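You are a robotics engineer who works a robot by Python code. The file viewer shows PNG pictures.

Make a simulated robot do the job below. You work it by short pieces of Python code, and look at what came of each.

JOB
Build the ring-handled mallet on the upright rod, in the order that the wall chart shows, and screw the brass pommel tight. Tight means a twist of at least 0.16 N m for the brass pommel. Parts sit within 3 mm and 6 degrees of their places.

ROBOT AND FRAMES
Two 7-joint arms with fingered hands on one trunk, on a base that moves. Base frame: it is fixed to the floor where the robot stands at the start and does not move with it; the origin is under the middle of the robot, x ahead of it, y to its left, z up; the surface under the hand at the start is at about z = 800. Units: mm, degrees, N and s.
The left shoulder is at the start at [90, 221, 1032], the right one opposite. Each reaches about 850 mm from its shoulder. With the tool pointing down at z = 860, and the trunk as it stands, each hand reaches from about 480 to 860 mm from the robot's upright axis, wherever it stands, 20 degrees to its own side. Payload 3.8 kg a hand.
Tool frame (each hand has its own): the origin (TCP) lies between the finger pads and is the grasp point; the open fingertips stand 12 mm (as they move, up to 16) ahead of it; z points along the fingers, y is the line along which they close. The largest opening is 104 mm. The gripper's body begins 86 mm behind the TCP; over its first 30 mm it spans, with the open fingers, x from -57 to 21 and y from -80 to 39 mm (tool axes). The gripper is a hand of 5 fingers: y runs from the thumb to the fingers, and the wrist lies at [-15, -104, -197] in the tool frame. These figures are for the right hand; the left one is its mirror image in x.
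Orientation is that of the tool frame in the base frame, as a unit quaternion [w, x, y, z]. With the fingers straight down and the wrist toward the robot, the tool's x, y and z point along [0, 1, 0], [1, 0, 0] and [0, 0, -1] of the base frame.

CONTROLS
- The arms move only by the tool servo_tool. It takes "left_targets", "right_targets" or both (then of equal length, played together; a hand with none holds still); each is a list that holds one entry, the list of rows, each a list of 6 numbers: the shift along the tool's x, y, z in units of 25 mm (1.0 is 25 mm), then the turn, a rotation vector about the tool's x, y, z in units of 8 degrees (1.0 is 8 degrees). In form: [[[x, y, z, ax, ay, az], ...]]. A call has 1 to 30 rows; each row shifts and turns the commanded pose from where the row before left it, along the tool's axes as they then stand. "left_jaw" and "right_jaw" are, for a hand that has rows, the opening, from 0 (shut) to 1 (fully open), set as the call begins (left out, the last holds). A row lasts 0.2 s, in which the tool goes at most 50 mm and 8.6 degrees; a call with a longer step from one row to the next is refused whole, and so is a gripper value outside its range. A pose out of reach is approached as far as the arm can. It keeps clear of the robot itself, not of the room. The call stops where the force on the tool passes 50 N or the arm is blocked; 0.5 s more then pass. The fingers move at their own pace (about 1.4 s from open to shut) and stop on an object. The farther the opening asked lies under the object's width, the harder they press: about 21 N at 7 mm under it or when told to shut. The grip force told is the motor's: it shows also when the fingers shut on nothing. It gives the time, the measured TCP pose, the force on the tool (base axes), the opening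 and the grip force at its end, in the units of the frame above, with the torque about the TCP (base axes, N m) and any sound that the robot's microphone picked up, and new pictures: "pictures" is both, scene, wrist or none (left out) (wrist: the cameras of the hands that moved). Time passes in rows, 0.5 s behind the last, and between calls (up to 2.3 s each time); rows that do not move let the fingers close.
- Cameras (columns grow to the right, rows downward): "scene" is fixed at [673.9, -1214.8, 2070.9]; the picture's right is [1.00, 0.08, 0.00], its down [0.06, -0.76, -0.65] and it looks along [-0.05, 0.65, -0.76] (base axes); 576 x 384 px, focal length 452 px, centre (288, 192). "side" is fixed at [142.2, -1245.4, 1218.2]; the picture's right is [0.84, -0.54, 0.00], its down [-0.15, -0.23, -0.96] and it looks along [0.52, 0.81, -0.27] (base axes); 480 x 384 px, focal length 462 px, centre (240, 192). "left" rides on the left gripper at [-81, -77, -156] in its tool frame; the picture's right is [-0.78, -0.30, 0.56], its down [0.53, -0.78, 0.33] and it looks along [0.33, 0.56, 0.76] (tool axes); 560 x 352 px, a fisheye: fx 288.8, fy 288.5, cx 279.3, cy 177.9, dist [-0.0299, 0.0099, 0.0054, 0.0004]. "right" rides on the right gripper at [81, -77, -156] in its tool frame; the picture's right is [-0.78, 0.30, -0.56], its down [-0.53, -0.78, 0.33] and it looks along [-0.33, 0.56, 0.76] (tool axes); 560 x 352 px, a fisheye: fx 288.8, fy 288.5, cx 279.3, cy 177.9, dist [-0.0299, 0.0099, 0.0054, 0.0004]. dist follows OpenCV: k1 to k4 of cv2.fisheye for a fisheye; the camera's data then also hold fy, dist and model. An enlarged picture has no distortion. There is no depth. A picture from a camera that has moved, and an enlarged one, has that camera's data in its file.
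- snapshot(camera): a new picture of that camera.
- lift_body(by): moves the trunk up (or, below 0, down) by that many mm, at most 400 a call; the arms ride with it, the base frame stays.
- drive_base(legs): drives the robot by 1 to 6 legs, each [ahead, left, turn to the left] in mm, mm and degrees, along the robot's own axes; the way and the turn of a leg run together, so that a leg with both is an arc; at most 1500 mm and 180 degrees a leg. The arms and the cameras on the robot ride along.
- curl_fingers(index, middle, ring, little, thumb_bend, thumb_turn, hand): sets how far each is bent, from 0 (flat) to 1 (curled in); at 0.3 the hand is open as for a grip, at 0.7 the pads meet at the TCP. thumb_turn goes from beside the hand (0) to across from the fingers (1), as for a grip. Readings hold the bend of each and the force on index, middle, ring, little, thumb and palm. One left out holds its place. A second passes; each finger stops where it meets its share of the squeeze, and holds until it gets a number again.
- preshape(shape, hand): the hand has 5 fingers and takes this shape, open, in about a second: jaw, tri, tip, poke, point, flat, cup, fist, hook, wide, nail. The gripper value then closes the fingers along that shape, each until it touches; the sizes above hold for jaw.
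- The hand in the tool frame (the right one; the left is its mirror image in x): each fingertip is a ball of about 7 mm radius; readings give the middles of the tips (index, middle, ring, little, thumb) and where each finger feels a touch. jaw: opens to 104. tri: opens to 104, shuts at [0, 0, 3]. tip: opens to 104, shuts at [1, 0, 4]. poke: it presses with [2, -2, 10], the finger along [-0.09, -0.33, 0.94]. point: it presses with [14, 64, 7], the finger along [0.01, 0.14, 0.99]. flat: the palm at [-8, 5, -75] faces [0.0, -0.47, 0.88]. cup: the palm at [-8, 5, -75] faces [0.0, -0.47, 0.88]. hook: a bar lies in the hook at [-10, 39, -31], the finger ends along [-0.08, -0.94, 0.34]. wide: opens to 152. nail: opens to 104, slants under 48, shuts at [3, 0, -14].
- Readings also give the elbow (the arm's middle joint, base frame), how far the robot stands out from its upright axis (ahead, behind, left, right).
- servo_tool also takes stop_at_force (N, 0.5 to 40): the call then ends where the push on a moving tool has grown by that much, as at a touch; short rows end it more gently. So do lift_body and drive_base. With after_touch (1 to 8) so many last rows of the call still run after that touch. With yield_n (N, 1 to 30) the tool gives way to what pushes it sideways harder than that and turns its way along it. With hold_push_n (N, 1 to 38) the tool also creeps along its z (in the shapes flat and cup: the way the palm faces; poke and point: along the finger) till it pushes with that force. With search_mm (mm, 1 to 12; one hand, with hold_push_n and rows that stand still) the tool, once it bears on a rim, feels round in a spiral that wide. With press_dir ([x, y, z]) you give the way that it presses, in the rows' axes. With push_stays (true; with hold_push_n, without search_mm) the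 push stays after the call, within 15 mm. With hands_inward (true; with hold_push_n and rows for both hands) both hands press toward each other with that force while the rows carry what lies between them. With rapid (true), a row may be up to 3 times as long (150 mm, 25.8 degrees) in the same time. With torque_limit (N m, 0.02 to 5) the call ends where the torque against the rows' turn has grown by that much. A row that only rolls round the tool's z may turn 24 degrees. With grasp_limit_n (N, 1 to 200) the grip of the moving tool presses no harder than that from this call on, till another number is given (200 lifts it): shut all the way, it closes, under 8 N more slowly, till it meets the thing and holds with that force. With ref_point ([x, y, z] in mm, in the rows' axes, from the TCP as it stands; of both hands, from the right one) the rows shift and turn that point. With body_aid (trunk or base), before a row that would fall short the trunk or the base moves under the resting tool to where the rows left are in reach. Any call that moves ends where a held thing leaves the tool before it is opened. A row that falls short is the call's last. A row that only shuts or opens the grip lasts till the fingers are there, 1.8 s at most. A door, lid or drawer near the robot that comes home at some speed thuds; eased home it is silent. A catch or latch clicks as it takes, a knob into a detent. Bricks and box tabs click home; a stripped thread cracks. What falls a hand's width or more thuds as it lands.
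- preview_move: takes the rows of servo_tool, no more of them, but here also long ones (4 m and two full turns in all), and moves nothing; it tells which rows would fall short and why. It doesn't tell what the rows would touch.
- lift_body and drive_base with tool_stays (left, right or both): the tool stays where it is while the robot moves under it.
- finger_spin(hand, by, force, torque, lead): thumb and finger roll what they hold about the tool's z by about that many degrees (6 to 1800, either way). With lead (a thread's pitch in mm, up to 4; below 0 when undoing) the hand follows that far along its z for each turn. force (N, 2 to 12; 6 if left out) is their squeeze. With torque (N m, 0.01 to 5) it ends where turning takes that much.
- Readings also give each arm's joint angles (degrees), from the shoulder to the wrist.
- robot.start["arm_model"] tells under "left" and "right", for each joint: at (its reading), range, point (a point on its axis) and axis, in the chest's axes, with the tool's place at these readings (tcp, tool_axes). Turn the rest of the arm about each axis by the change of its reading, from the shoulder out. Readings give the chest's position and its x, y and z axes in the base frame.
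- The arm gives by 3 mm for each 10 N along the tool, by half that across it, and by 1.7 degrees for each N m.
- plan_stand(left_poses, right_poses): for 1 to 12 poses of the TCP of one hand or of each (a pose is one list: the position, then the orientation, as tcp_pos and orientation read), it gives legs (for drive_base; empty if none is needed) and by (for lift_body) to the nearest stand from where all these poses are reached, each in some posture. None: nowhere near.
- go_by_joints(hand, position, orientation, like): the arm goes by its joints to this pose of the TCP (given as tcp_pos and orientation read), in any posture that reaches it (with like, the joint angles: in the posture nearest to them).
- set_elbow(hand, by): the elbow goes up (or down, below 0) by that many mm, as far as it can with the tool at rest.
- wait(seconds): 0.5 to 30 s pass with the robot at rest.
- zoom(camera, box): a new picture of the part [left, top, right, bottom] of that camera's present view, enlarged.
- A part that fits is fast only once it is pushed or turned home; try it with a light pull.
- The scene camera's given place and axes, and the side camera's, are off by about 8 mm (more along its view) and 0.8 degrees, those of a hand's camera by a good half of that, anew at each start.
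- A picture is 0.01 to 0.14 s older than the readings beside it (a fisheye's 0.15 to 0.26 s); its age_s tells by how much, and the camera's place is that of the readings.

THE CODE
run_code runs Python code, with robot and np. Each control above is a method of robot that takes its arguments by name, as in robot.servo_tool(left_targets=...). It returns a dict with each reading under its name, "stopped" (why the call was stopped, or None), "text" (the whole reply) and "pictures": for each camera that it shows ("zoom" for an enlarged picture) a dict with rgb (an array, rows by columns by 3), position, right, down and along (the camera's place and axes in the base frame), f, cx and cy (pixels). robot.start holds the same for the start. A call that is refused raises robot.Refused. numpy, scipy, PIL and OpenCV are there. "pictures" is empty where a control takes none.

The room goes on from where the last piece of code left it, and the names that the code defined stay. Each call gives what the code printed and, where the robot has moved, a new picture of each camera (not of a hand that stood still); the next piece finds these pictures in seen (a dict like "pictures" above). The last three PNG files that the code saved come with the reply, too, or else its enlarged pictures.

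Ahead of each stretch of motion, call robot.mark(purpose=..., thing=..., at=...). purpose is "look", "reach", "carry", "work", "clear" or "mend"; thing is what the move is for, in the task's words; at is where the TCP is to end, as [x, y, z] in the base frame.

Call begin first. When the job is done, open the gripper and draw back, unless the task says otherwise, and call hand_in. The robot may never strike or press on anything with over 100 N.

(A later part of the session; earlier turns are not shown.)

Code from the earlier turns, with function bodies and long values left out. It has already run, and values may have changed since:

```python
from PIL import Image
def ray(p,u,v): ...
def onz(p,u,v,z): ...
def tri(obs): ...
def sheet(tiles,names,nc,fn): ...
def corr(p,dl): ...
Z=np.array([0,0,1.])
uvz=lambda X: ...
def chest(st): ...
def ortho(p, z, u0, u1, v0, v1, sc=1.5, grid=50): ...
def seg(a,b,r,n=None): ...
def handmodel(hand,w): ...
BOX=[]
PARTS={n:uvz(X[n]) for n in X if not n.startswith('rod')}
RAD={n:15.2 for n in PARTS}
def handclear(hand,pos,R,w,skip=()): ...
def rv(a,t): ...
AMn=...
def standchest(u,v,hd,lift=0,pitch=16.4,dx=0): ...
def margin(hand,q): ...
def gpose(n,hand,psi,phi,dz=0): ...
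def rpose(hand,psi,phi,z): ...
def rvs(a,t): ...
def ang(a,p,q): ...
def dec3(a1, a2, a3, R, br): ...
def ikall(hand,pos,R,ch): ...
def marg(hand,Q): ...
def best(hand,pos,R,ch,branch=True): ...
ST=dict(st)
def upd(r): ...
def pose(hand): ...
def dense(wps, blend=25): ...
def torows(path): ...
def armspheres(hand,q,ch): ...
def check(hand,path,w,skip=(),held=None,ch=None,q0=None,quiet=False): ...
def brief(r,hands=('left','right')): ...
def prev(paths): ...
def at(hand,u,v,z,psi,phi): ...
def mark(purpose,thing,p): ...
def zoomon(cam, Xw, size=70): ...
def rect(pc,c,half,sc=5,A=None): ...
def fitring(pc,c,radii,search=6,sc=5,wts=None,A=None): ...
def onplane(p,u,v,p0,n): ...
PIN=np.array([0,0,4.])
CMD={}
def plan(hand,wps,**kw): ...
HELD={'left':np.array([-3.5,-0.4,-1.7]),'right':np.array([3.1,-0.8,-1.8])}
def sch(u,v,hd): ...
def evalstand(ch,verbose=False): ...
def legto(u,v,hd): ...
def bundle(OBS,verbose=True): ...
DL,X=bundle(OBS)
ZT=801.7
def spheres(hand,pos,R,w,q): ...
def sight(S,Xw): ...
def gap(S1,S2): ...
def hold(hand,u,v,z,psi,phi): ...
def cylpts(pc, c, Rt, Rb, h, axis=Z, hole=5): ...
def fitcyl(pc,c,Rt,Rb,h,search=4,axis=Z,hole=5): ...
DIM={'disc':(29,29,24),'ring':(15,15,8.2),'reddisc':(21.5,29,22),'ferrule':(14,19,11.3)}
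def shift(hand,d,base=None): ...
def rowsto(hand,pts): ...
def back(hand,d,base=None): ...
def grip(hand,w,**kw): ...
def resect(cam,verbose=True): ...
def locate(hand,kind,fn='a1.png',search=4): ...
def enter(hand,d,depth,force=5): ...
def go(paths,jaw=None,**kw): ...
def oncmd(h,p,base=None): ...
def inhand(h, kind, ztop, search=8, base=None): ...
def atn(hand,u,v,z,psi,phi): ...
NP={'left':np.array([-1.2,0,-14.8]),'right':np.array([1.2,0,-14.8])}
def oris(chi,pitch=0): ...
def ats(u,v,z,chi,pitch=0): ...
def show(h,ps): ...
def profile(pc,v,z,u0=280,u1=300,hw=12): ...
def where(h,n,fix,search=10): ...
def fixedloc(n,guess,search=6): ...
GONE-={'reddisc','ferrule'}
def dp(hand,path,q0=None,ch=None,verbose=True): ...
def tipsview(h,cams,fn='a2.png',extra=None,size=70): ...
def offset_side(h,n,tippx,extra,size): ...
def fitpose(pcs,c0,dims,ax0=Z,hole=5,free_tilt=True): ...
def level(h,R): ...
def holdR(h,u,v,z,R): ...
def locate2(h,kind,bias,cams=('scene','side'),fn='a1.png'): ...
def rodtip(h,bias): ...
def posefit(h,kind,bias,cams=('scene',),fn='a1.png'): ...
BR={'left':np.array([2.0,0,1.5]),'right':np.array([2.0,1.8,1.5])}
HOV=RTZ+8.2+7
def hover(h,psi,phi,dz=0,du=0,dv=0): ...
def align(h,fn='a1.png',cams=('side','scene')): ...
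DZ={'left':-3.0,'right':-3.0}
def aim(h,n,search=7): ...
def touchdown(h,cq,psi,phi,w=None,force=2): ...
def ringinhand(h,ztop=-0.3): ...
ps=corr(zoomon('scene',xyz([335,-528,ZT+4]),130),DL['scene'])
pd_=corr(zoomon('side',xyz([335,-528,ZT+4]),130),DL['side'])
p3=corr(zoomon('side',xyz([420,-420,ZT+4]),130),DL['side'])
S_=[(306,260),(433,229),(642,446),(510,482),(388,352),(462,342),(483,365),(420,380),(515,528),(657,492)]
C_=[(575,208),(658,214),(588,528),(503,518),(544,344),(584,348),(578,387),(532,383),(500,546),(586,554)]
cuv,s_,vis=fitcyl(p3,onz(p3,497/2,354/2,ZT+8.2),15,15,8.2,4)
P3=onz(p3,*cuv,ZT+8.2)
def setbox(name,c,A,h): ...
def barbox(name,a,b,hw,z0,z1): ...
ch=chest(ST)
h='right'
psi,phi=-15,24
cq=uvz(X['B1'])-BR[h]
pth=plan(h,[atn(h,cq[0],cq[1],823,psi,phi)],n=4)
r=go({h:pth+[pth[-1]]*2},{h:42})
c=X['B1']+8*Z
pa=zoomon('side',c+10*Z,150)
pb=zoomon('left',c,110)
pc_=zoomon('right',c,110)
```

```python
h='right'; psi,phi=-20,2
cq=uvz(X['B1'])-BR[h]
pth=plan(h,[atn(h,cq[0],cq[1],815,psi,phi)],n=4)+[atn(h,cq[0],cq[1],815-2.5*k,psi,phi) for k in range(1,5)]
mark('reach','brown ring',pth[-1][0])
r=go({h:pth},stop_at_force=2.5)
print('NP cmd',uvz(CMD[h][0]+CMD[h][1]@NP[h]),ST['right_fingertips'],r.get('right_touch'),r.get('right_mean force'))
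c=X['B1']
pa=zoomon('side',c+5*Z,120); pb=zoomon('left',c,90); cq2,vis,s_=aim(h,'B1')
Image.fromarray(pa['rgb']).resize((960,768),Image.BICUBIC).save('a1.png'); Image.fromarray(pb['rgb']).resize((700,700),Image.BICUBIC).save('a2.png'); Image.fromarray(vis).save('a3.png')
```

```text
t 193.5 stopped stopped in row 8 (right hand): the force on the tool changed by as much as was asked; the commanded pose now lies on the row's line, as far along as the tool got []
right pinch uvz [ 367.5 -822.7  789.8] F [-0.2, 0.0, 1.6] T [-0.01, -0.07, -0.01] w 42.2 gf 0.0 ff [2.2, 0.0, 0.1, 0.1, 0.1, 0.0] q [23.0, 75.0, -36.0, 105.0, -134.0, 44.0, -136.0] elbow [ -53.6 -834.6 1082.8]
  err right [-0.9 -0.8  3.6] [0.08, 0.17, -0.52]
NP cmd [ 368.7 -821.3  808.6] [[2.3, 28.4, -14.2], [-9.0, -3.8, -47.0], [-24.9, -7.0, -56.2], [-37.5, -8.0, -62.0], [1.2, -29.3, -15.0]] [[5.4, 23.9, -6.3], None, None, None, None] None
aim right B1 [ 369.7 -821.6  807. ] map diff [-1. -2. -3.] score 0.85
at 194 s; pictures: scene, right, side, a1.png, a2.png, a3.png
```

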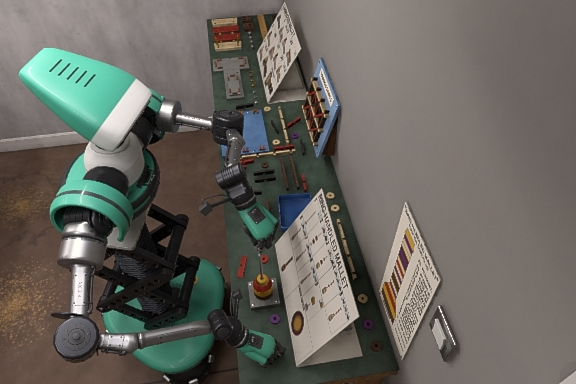

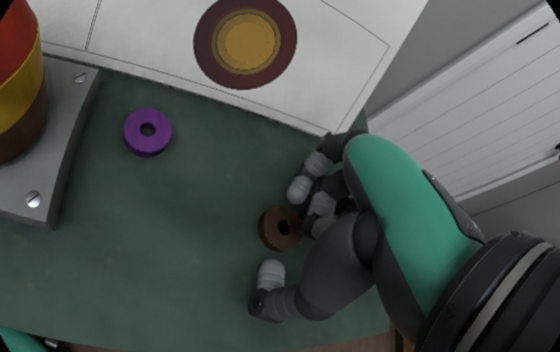

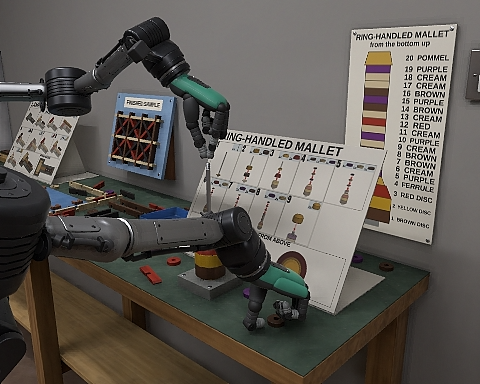

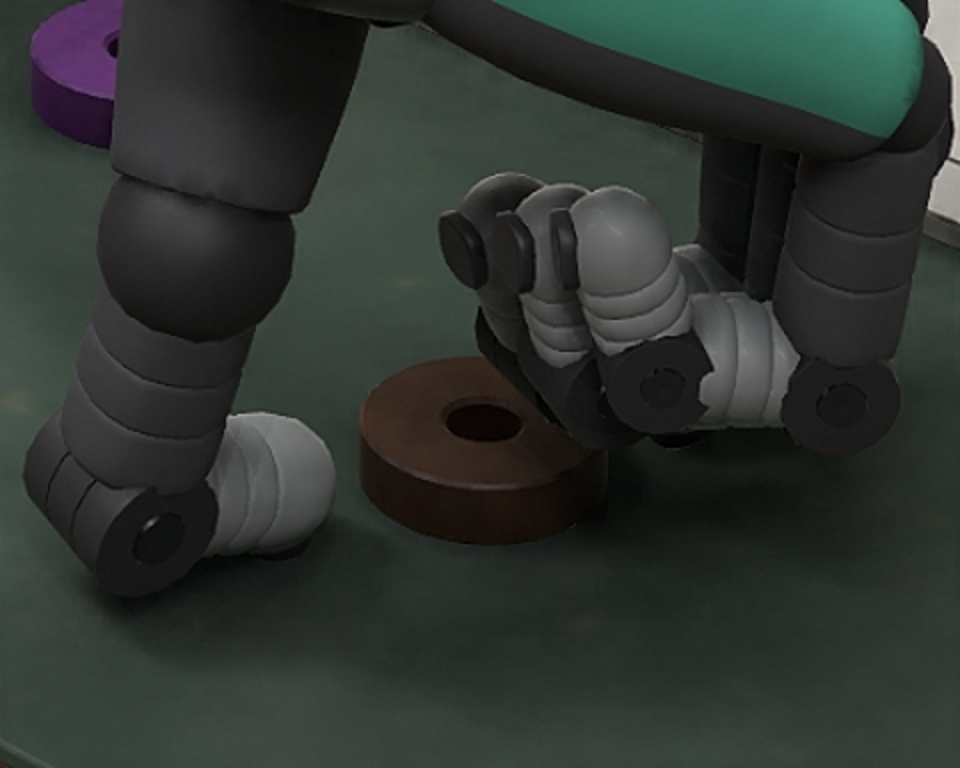

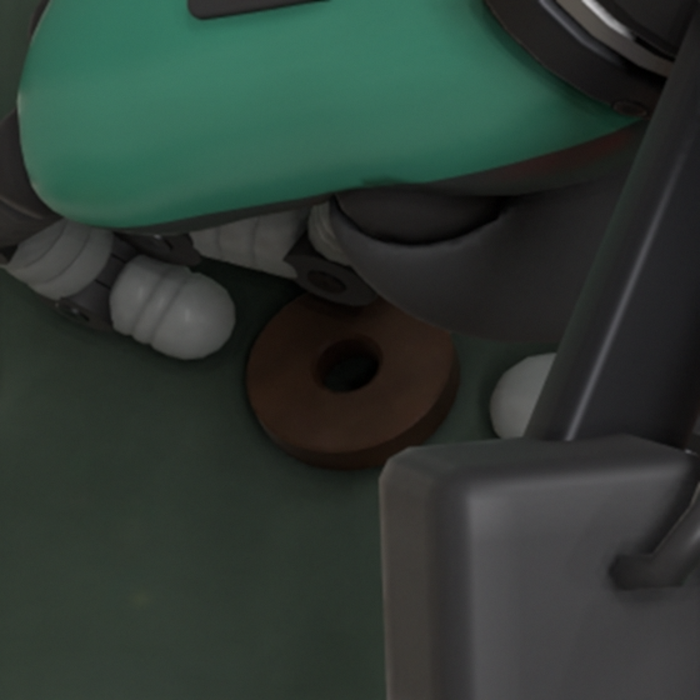

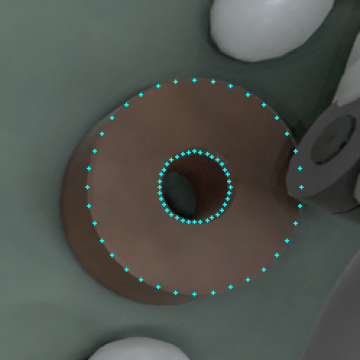

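```python
h='right'
mark('reach','brown ring',CMD[h][0])
r=upd(robot.servo_tool(right_targets=[[[0]*6]],right_jaw=0,grasp_limit_n=8,hold_push_n=3)); brief(r,(h,)); print(r['text'])
c=X['B1']
pa=zoomon('side',c+3*Z,80); pb=zoomon('left',c,70); pc_=zoomon('right',c,70)
Image.fromarray(pa['rgb']).resize((960,768),Image.BICUBIC).save('a1.png'); Image.fromarray(pb['rgb']).resize((700,700),Image.BICUBIC).save('a2.png'); Image.fromarray(pc_['rgb']).resize((700,700),Image.BICUBIC).save('a3.png')
```

```text
t 196.1 stopped None []
right pinch uvz [ 367.4 -822.7  789.4] F [-0.6, -0.7, 3.5] T [0.04, 0.01, 0.0] w 24.1 gf 8.1 ff [9.1, 0.1, 0.0, 0.0, 9.4, 0.0] q [23.0, 74.0, -36.0, 105.0, -134.0, 45.0, -136.0] elbow [ -52.6 -835.7 1080.7]
time: 196.1
left_tcp_pos: [534.0, -525.5, 1060.9]
left_orientation: [0.001, 0.908, 0.418, 0.002]
left_contact_force: [-0.9, -0.5, -0.3]
left_wrist_torque: [-0.02, -0.01, 0.01]
left_gripper_width: 0.0
left_gripper_force: 5.0
left_shape: tip
left_bend: [0.68, 0.99, 1.0, 1.0, 0.7, 1.0]
left_finger forces: [0.0, 0.1, 0.0, 0.0, 0.0, 0.1]
left_fingertips: [[-0.8, 4.4, 3.6], [8.9, -3.3, -55.6], [24.8, -5.1, -64.4], [36.9, -6.2, -68.4], [0.6, -5.0, 3.4]]
left_joint angles: [91.9, -2.4, -69.6, 82.4, 57.7, -81.1, 39.5]
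left_elbow: [393.3, -143.3, 1152.4]
right_tcp_pos: [558.0, -707.5, 793.4]
right_orientation: [-0.009, 0.745, 0.667, 0.01]
right_contact_force: [-0.6, -0.7, 3.5]
right_wrist_torque: [0.04, 0.01, 0.0]
right_gripper_width: 24.1
right_gripper_force: 8.1
right_shape: nail
right_bend: [0.72, 0.98, 1.0, 1.0, 0.5, 1.0]
right_finger forces: [9.1, 0.1, 0.0, 0.0, 9.4, 0.0]
right_fingertips: [[1.4, 19.2, -13.4], [-9.2, -3.5, -55.1], [-24.9, -5.4, -63.2], [-36.4, -7.4, -68.2], [2.4, -20.7, -14.9]]
right_touch: [[1.8, 14.6, -11.7], -, -, -, [2.0, -15.6, -11.6]]
right_joint angles: [23.1, 74.5, -36.5, 105.0, -134.3, 44.8, -136.0]
right_elbow: [154.0, -823.1, 1080.7]
right joints allow a turn about the tool's z of: [330.0, -20.0]
trunk travel left (down, up): [-243.0, 213.0]
robot x, y, heading: [57.4, -323.1, -0.0]
stands out: [560.0, 348.0, 318.0, 568.0]
chest position: [65.2, -325.5, 1170.1]
chest axes: [[0.9928, 0.0, -0.1201], [0.0, 1.0, 0.0], [0.1201, 0.0, 0.9928]]
at 197 s; pictures: scene, right, side, a1.png, a2.png, a3.png
```

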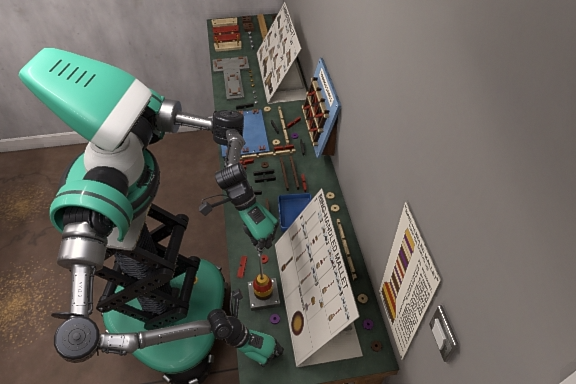

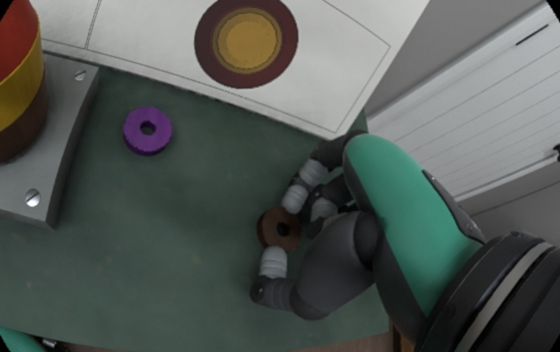

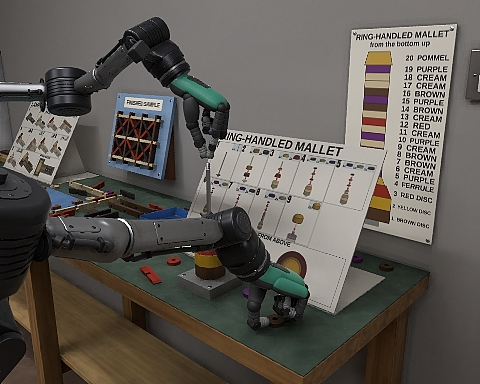

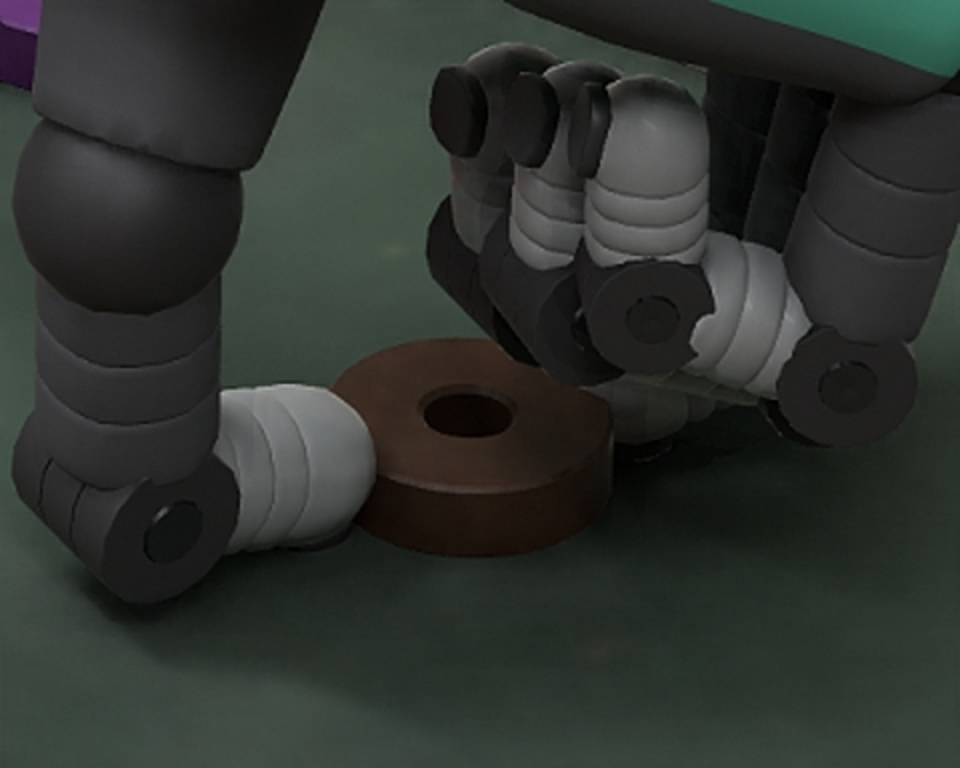

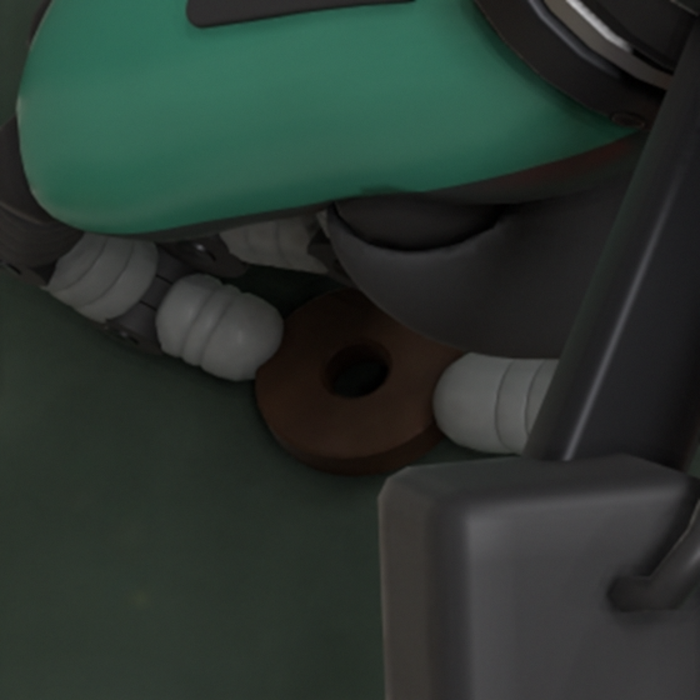

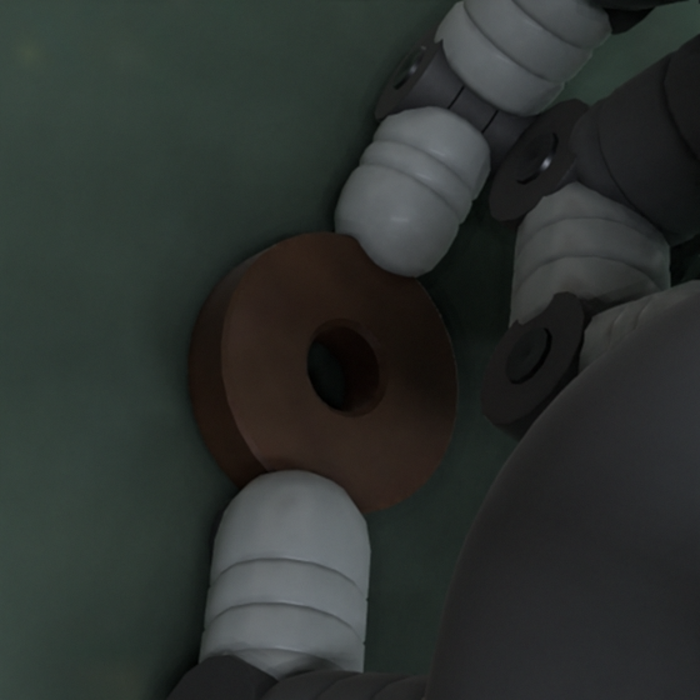

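```python
h='right'
CMD[h]=shift(h,[0,0,-0.4])
pth=rowsto(h,[shift(h,[0,0,z]) for z in (6,14,22,28)])
mark('carry','brown ring',pth[-1][0])
r=go({h:pth}); print(ST['right_fingertips'],r.get('right_touch'))
c=X['B1']+26*Z
pa=zoomon('side',c-3*Z,80); pb=zoomon('left',c,70); pc_=zoomon('right',c,70)
Image.fromarray(pa['rgb']).resize((960,768),Image.BICUBIC).save('a1.png'); Image.fromarray(pb['rgb']).resize((700,700),Image.BICUBIC).save('a2.png'); Image.fromarray(pc_['rgb']).resize((700,700),Image.BICUBIC).save('a3.png')
```

```text
t 198.1 stopped None []
right pinch uvz [ 367.2 -823.6  814.8] F [-0.7, 0.0, -0.1] T [0.02, 0.01, -0.04] w 23.8 gf 8.1 ff [7.7, 0.1, 0.0, 0.1, 7.7, 0.1] q [24.0, 77.0, -35.0, 108.0, -131.0, 47.0, -136.0] elbow [ -56.3 -832.5 1098.7]
  err right [-1.3 -1.8 -2.6] [-0.48, 0.26, -0.52]
[[1.4, 19.2, -13.4], [-9.0, -2.2, -59.0], [-24.8, -3.3, -66.0], [-37.1, -5.4, -70.0], [2.0, -21.4, -13.9]] [[1.5, 14.8, -11.9], None, None, None, [1.8, -15.5, -12.9]]
at 199 s; pictures: scene, right, side, a1.png, a2.png, a3.png
```

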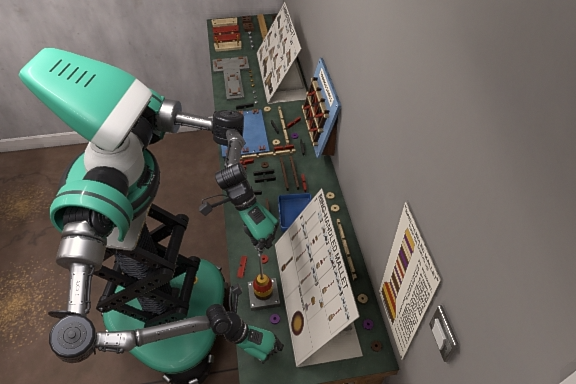

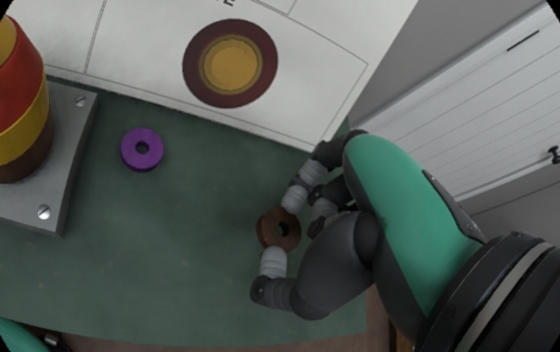

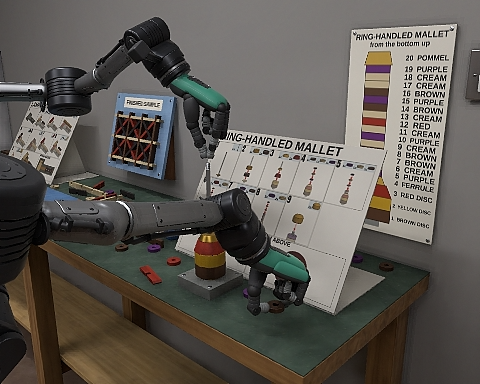

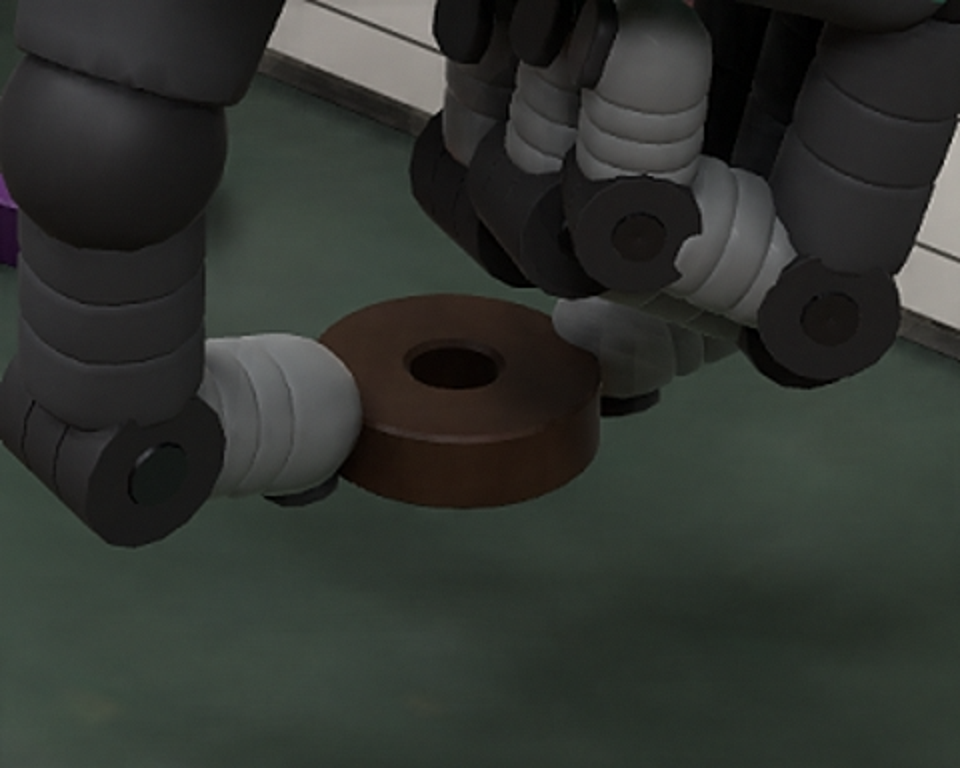

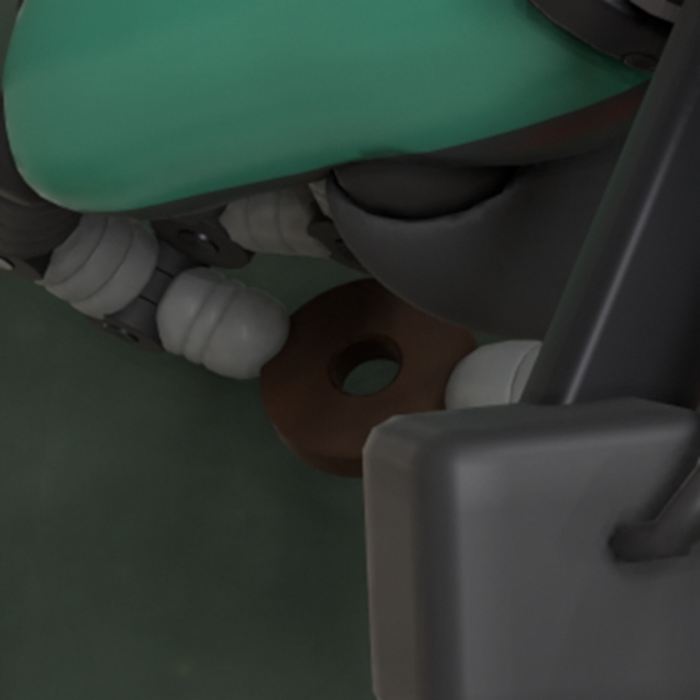

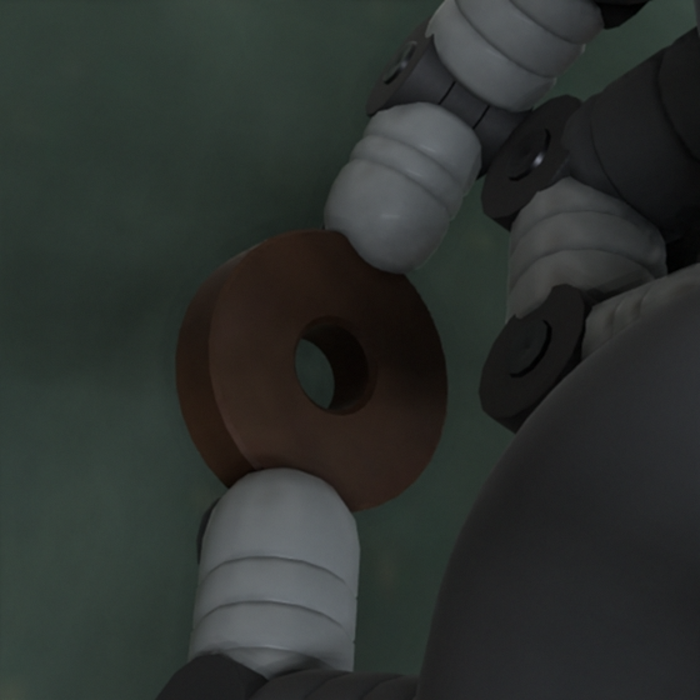

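```python
t_,R_=pose('right'); c=t_+R_@np.array([0,0,-30.])
pa=corr(zoomon('side',c,170),DL['side']); pb=corr(zoomon('left',c,170),DL['left']); pc_=corr(zoomon('right',c,150),DL['right'])
print(pa['rgb'].shape,pb['rgb'].shape,pc_['rgb'].shape)
def gam(im,g=0.65): return (255*(im/255.)**g).astype(np.uint8)
Image.fromarray(gam(pa['rgb'])).resize((960,768),Image.BICUBIC).save('a1.png'); Image.fromarray(gam(pb['rgb'])).resize((pb['rgb'].shape[1]*2,pb['rgb'].shape[0]*2),Image.BICUBIC).save('a2.png'); Image.fromarray(gam(pc_['rgb'])).resize((pc_['rgb'].shape[1]*2,pc_['rgb'].shape[0]*2),Image.BICUBIC).save('a3.png')
```

```text
(384, 480, 3) (560, 560, 3) (560, 560, 3)
at 201 s; pictures: a1.png, a2.png, a3.png
```

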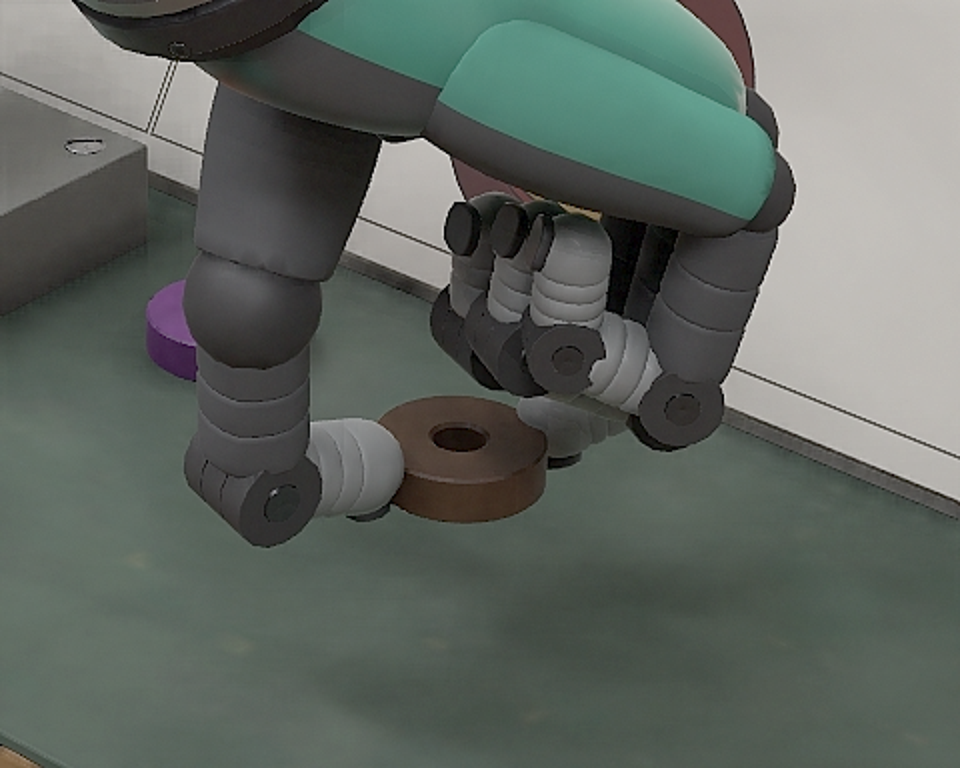

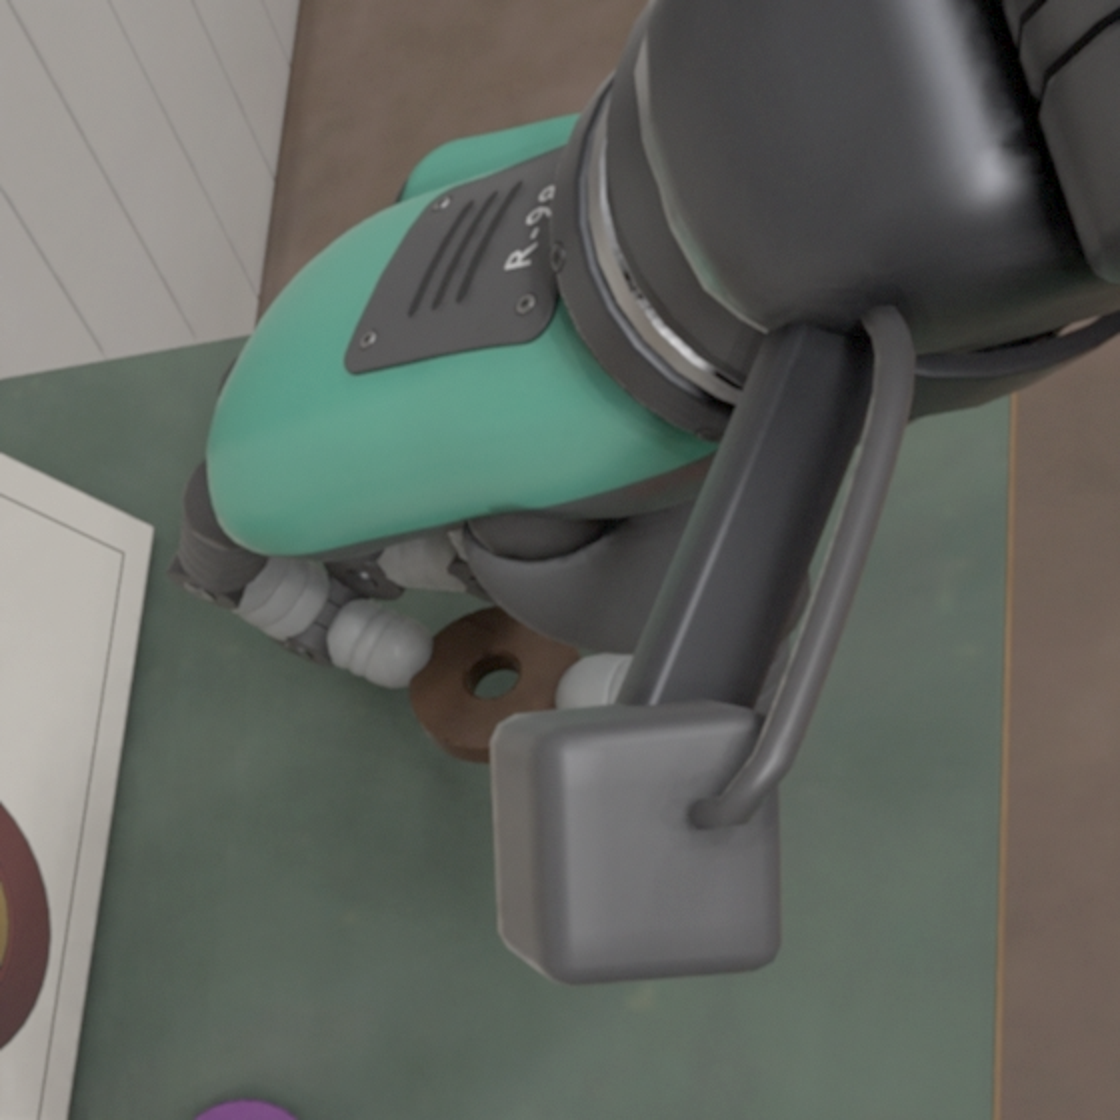

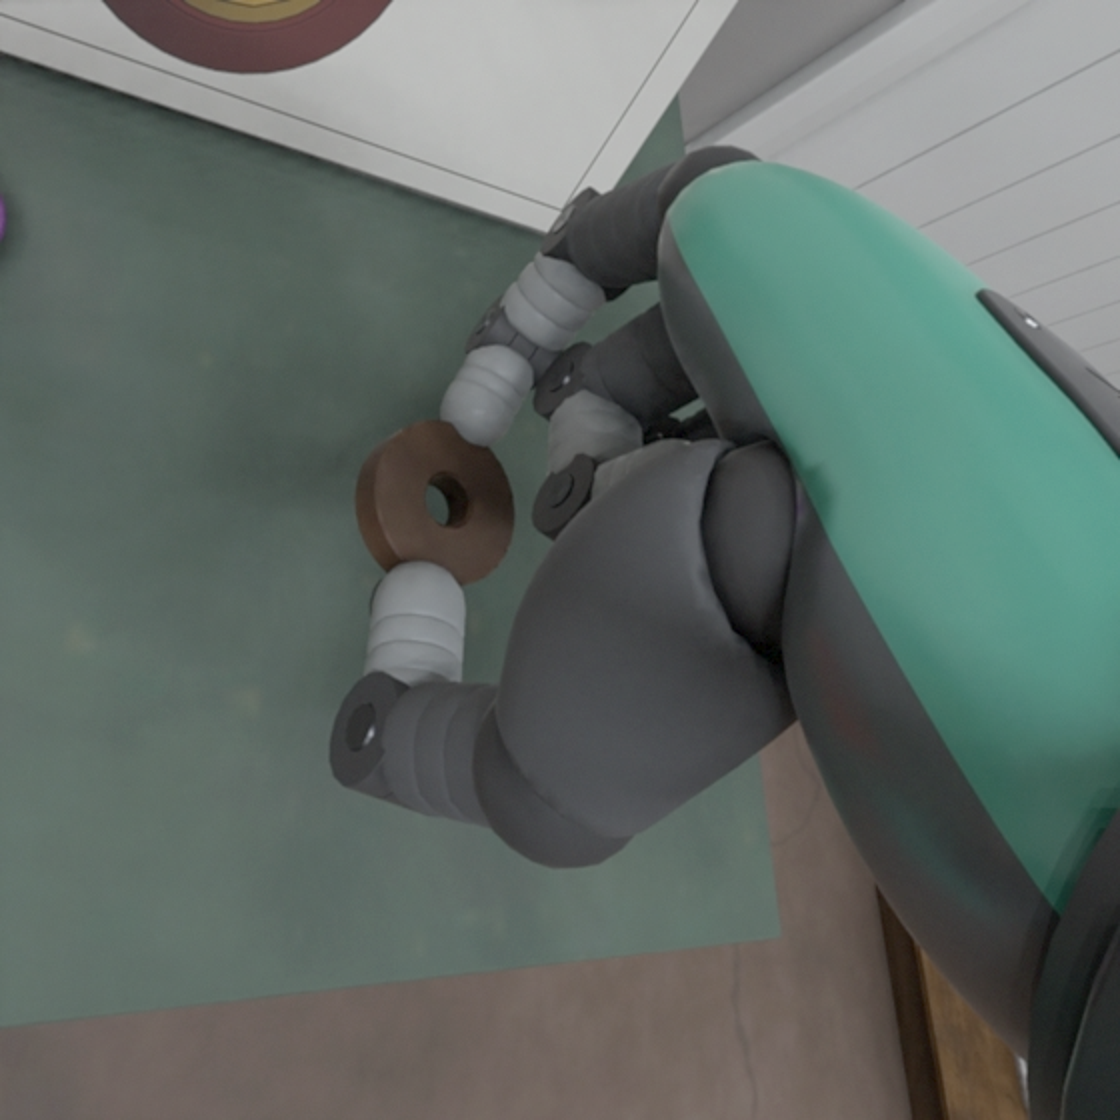

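```python
t_,R_=pose('right')
def tl(Xw): return np.round(R_.T@(Xw-t_),1)
def T2(p,a): return (p,a[0]/2-.25,a[1]/2-.25)
for n,a,b in [('idx DIP hub',(297,651),(487,326)),('idx PIP hub',(200,591),(562,222)),('mid PIP hub',(365,577),(563,378))]:
    Xk,e=tri([T2(pb,a),T2(pc_,b)]); print(n,tl(Xk),e)
def onx(p,a,x):
    o,d=ray(p,a[0]/2-.25,a[1]/2-.25); o=R_.T@(o-t_); d=R_.T@d; return np.round(o+d*(x-o[0])/d[0],1)
print('thumb IP hub +x',[onx(pc_,(361,725),x) for x in (8,11,14)]); print('thumb IP hub -x',[onx(pa,(280,503),x) for x in (-5,-8,-11)])
print('thumb MCP',[onx(pa,(254,305),x) for x in (0,3,6)],[onx(pc_,(558,780),x) for x in (0,3,6)])
print('mid DIP hub',[onx(pc_,(563,490),x) for x in (-4,-2,0)])
print('little DIP',[onx(pa,(567,360),x) for x in (-45,-48,-51)],'little PIP',[onx(pa,(682,409),x) for x in (-50,-53,-56)])
g=t_+R_@np.array([1.7,-.5,-14])
pcs=[corr(zoomon('side',g-4*Z,60),DL['side']),corr(zoomon('right',g-4*Z,70),DL['right']),corr(zoomon('left',g-4*Z,60),DL['left'])]
tiles=[]
for sub in ([0],[1],[2],[0,1]):
    c_,ax,sc_,tl_=fitpose([pcs[i] for i in sub],g,DIM['ring']); print(sub,tl(c_),np.round(np.degrees(R_.T@ax),1),sc_); tiles+=tl_
sheet(tiles,['']*5,3,'a1.png')
r=robot.wait(seconds=0.5); upd(r); print(r['right_gripper_width'],r['right_gripper_force'],r['right_finger forces'],r['right_fingertips'],r['right_touch'])
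```

```text
idx DIP hub [  9.5  34.1 -18.3] [0.3, 0.3]
idx PIP hub [ 11.7  47.9 -38.8] [0.9, 0.9]
mid PIP hub [ -0.4  21.2 -34.6] [1.2, 1.2]
thumb IP hub +x [array([  8. , -41.8, -18. ]), array([ 11. , -43.2, -23.7]), array([ 14. , -44.6, -29.4])]
thumb IP hub -x [array([ -5. , -40.4, -21.2]), array([ -8. , -42.1, -23.3]), array([-11. , -43.7, -25.4])]
thumb MCP [array([  0. , -43.3, -55.5]), array([  3. , -41.6, -53.6]), array([  6. , -40. , -51.7])] [array([  0. , -46.4, -56.2]), array([  3. , -47.5, -60. ]), array([  6. , -48.6, -63.8])]
mid DIP hub [array([ -4. ,   1.1, -36.4]), array([ -2. ,  -0.6, -39.2]), array([  0. ,  -2.4, -42.1])]
little DIP [array([-45. , -12.4, -61. ]), array([-48. , -14.3, -63.1]), array([-51. , -16.3, -65.1])] little PIP [array([-50. ,   6.2, -50.4]), array([-53. ,   4.1, -52.5]), array([-56. ,   2. , -54.6])]
[0] [47.8 27.3 12. ] [ -1.5   0.6 -57.3] [0.54]
[1] [  2.7   0.9 -12.1] [  3.6   1.6 -57.2] [0.53]
[2] [ 0.5  0.6 -9.6] [ -0.5   2.2 -57.2] [0.37]
[0, 1] [  2.5   1.  -12.5] [  0.3  -7.7 -56.8] [0.27, 0.44]
23.7 7.8 [9.0, 0.0, 0.0, 0.0, 8.9, 0.0] [[2.5, 18.4, -13.0], [-9.0, -2.2, -59.0], [-24.8, -3.3, -66.0], [-37.1, -5.4, -70.0], [0.9, -20.9, -15.9]] [[0.5, 13.5, -11.7], None, None, None, [1.1, -14.9, -12.3]]
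at 206 s; pictures: scene, side, a1.png
```

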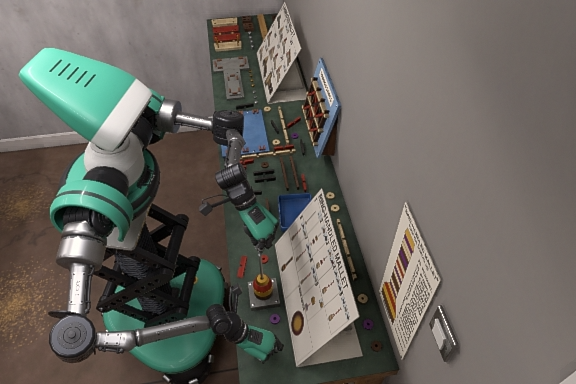

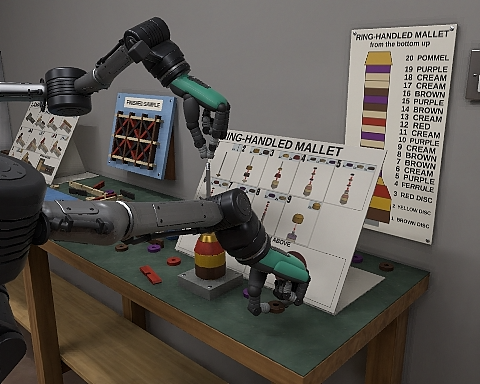

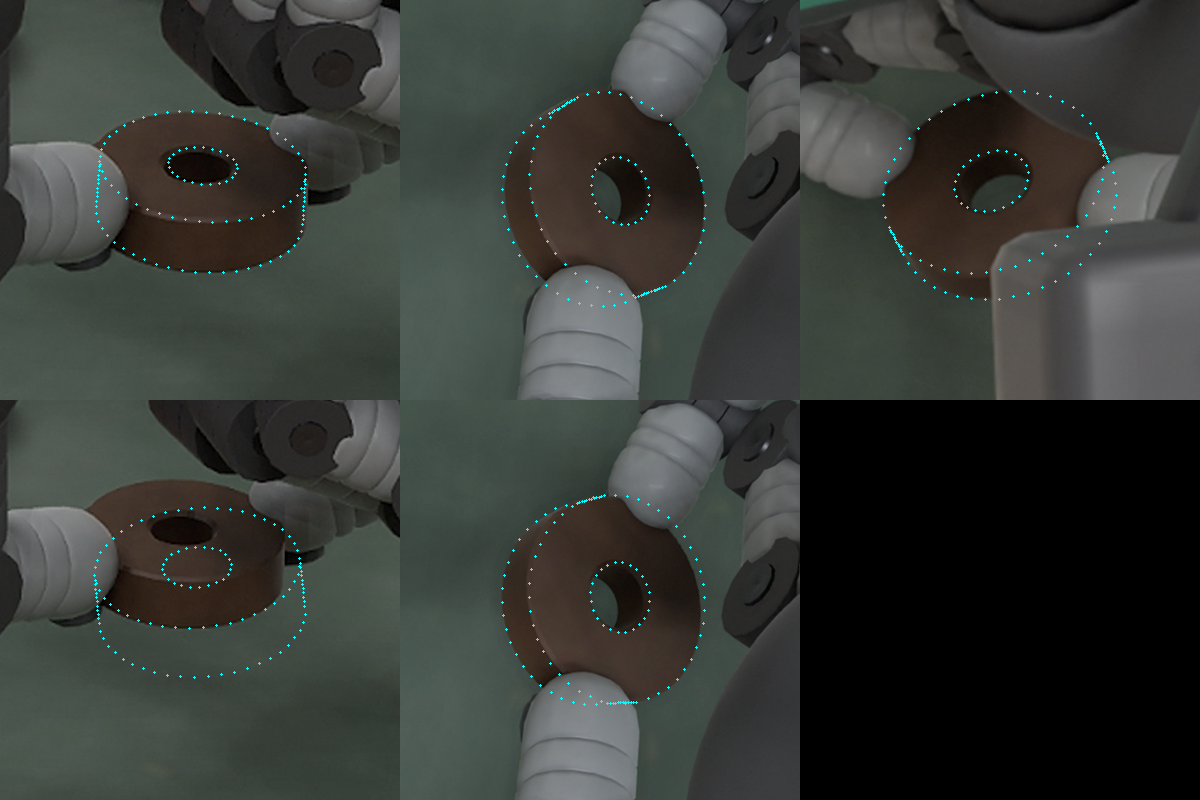

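```python
_hm_tip=handmodel if '_hm_tip' not in globals() else _hm_tip
SHAPE={'left':'nail','right':'nail'}
def handmodel(hand,w):
    if SHAPE[hand]!='nail' or w>60: return _hm_tip(hand,w)
    k=(w-24)/18.
    S=[];tag=[]
    def add(L,t): S.extend(L); tag.extend([t]*len(L))
    it=(2,19.3+9.2*k,-14); idp=(3,34.5+8.7*k,-19-2*k); ipp=(5,48+6*k,-39-3*k)
    add(seg(it,idp,7.7),'tip'); add([[2,it[1]-2,-9,2.5]],'tip'); add(seg(idp,ipp,8)+seg(ipp,(10,32,-80),10),'idx')
    tt=(1.7,-21-8.7*k,-14.7); ti=(1.5,-42.5-8*k,-21-k); tm=(2,-45-3*k,-56.5)
    add(seg(tt,ti,8.3),'tip'); add([[1.7,tt[1]+2,-9,2.5]],'tip'); add(seg(ti,tm,10)+seg(tm,(4,-30,-92),15),'thumb')
    for ch in [[(-8,33,-80),(-11,36,-31),(-10,5,-30),(-9,-4,-47)],[(-28,29,-80),(-28,31,-35),(-27,2,-35),(-25,-7,-55)],[(-48,22,-82),(-49,20,-44),(-46,1,-39),(-37,-8,-61)]]:
        for a,b in zip(ch[:-1],ch[1:]): add(seg(a,b,8.5),'curl')
    for x in (-45,-25,-8,10): add(seg((x,20,-88),(x*0.7-4,-45,-115),14),'palm')
    add([[-15,-55,-131,36],[-15,-71,-153,41],[-15,-104,-197,45]],'wrist')
    add([[86,-85,-167,24],[70,-115,-185,12]]+seg((20,-75,-155),(86,-85,-167),11),'cam')
    S=np.array(S,float)
    if hand=='left': S[:,0]*=-1
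    return S,np.array(tag)
NP['right']=np.array([1.8,-0.6,-14.5]); NP['left']=np.array([-1.8,-0.6,-14.5])
GONE.add('B1')
def scan(h,n,ch,psis,phis,w=40):
    c=PARTS[n]
    for phi in phis:
        out=[]
        for psi in psis:
            p,R=atn(h,c[0],c[1],ZT+8.6,psi,phi); m=best(h,p,R,ch)[0]; hc=handclear(h,p,R,w,(n,'table'))
            if m>5 and hc[0]>0: out.append(f'{psi}:{hc[0]}({hc[1]},{hc[2]}) m{int(m)}')
        print(n,h,'phi',phi,out)
ch=chest(ST)
scan('left','P3',ch,range(-120,121,10),(-15,-8,0))
for n in ['P4','C5','C6','C3','C4','B4','B3','R1','C2','P1']: scan('left',n,ch,range(-150,151,15),(-10,0))
scan('right','P1',ch,range(-150,151,15),(-10,0))
```

```text
P3 left phi -15 ['-100:2.0(thumb,bar14) m37', '-90:3.8(curl,bar14) m34', '-80:3.2(curl,bar14) m32', '-70:2.3(curl,bar14) m30', '-60:1.2(curl,bar14) m29', '-50:0.8(curl,bar14) m30']
P3 left phi -8 ['-100:1.1(thumb,bar14) m42', '-90:1.5(curl,bar14) m38', '-80:1.0(curl,bar14) m35', '-70:0.3(curl,bar14) m33']
P3 left phi 0 ['80:1.4(idx,bar14) m6']
P4 left phi -10 []
P4 left phi 0 []
C5 left phi -10 ['-45:5.1(tip,jig) m32', '90:5.1(idx,board2) m40', '105:8.5(curl,jigblk2) m41']
C5 left phi 0 ['90:2.3(curl,jigblk2) m45', '105:2.3(curl,jigblk2) m39']
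C6 left phi -10 ['-120:0.9(curl,bar4) m29']
C6 left phi 0 []
C3 left phi -10 []
C3 left phi 0 []
C4 left phi -10 []
C4 left phi 0 []
B4 left phi -10 ['-150:7.9(curl,bar9) m33', '-135:0.2(thumb,bar5) m37', '0:7.5(idx,bar7) m18', '15:7.8(idx,bar7) m19', '30:5.3(thumb,bar9) m22']
B4 left phi 0 ['-150:2.8(curl,bar9) m29', '-135:0.8(curl,bar9) m35', '0:6.8(curl,bar5) m19', '15:5.6(curl,bar5) m18', '30:3.4(curl,bar5) m19']
B3 left phi -10 ['-150:16.4(thumb,bar14) m45', '-135:24.9(thumb,bar14) m39', '-120:25.6(thumb,pommel) m33', '-105:14.8(thumb,pommel) m27', '-90:7.9(thumb,pommel) m22', '-75:7.2(thumb,pommel) m18', '-60:12.2(idx,P3) m16', '-45:10.2(idx,P3) m15', '-30:13.6(idx,P3) m16', '-15:13.1(idx,bar14) m19', '0:11.0(idx,bar14) m23', '15:11.4(idx,bar14) m22', '30:14.2(idx,bar14) m22', '45:20.2(idx,bar14) m20', '60:18.4(curl,pommel) m13', '75:20.5(curl,pommel) m8', '120:4.5(thumb,P3) m8', '135:4.1(thumb,P3) m17', '150:11.0(thumb,P3) m26']
B3 left phi 0 ['-150:15.7(thumb,bar14) m46', '-135:19.3(curl,P3) m46', '-120:20.7(curl,bar14) m40', '-105:16.8(thumb,pommel) m34', '-90:8.5(thumb,pommel) m28', '-75:6.9(thumb,pommel) m23', '-60:11.9(idx,P3) m19', '-45:10.5(idx,P3) m16', '-30:15.0(idx,P3) m15', '-15:13.1(idx,bar14) m16', '0:11.9(idx,bar14) m19', '15:11.5(curl,pommel) m23', '30:9.8(curl,pommel) m22', '45:12.1(curl,pommel) m14', '60:14.5(curl,pommel) m6', '105:6.9(idx,pommel) m7', '120:5.0(thumb,P3) m15', '135:3.8(thumb,P3) m23', '150:10.1(thumb,P3) m26']
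R1 left phi -10 ['-150:0.5(thumb,board) m36', '-135:7.2(thumb,foot) m41', '-120:15.3(thumb,foot) m46', '-105:15.4(curl,board) m48', '-90:13.7(curl,board) m46', '-75:11.4(curl,board) m43', '-60:10.9(curl,board) m42', '-45:11.1(thumb,bar17) m42', '-30:1.4(thumb,bar17) m36', '-15:0.1(thumb,bar17) m29', '45:2.6(cam,rod) m9']
R1 left phi 0 ['-135:6.6(thumb,foot) m35', '-120:11.7(curl,board) m41', '-105:7.2(curl,board) m45', '-90:5.4(curl,board) m48', '-75:2.2(curl,board) m47', '-60:2.3(curl,board) m43', '-45:5.6(curl,board) m42', '-30:2.1(thumb,bar17) m42', '-15:0.1(thumb,bar17) m36', '15:0.9(idx,board) m23', '60:1.5(cam,rod) m10']
C2 left phi -10 ['-150:8.6(thumb,bar10) m35', '-135:8.1(curl,bar13) m31', '-120:4.2(curl,bar13) m26', '-105:0.4(idx,bar13) m21', '30:6.8(idx,bar10) m7', '45:11.3(idx,bar9) m12', '60:7.7(thumb,bar13) m16', '135:4.7(thumb,bar13) m10', '150:15.8(thumb,bar13) m18']
C2 left phi 0 ['-150:4.5(curl,bar13) m38', '-135:2.9(curl,bar13) m35', '-120:1.1(curl,bar13) m31', '-45:6.7(idx,bar13) m7', '45:13.3(idx,bar9) m6', '60:9.2(tip,bar13) m11', '135:3.7(thumb,bar13) m19', '150:14.6(thumb,bar13) m24']
P1 left phi -10 []
P1 left phi 0 []
P1 right phi -10 ['30:0.8(idx,board) m30', '45:0.7(idx,rodbase) m45']
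P1 right phi 0 ['30:0.5(idx,board) m33']
at 206 s; pictures: none, as the robot has not moved
```

```python
from PIL import ImageDraw
def drawmap(u0,u1,v0,v1,sc=2,extra=None,fn='a1.png',bg=None):
    im=Image.new('RGB',(int((v1-v0)*sc),int((u1-u0)*sc)),(40,70,55)) if bg is None else Image.fromarray(bg); d=ImageDraw.Draw(im)
    f=lambda u,v:((v1-v)*sc,(u1-u)*sc)
    from scipy.spatial import ConvexHull
    for n,c,A,hh in BOX:
        if n in('table','wall','switch'): continue
        P=np.array([c+(np.array([a,b,e])*hh)@A for a in(-1,1) for b in(-1,1) for e in(-1,1)])[:,:2]; P=P[ConvexHull(P).vertices]
        d.polygon([f(*p) for p in P],outline=(255,255,255)); d.text(f(*c[:2]),n,fill=(255,255,0))
    for n,c in PARTS.items():
        if n in GONE: continue
        r=RAD[n]; d.ellipse([*f(c[0]+r,c[1]+r),*f(c[0]-r,c[1]-r)],outline=(0,255,255)); d.text(f(*c[:2]),n,fill=(0,255,255))
    d.line([f(735,v0),f(735,v1)],fill=(255,0,0)); d.line([f(291.6,v0),f(291.6,v1)],fill=(255,0,0))
    for v in range(int(np.ceil(v0/50))*50,int(v1),50): d.text((f(0,v)[0],2),str(v))
    for u in range(int(np.ceil(u0/50))*50,int(u1),50): d.text((2,f(u,0)[1]),str(u))
    if extra: extra(d,f)
    im.save(fn)
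p=corr(robot.zoom(camera='scene',box=[210,90,345,180])['pictures']['zoom'],DL['scene'])
bg=ortho(p,ZT+10,280,760,-250,380,2,0); drawmap(280,760,-250,380,2,bg=bg,fn='a1.png')
drawmap(280,760,-950,-150,1.6,fn='a2.png')
Image.fromarray(gam(p['rgb'],.8)).resize((1152,768),Image.BICUBIC).save('a3.png')
```

```text
at 208 s; pictures: a1.png, a2.png, a3.png
```

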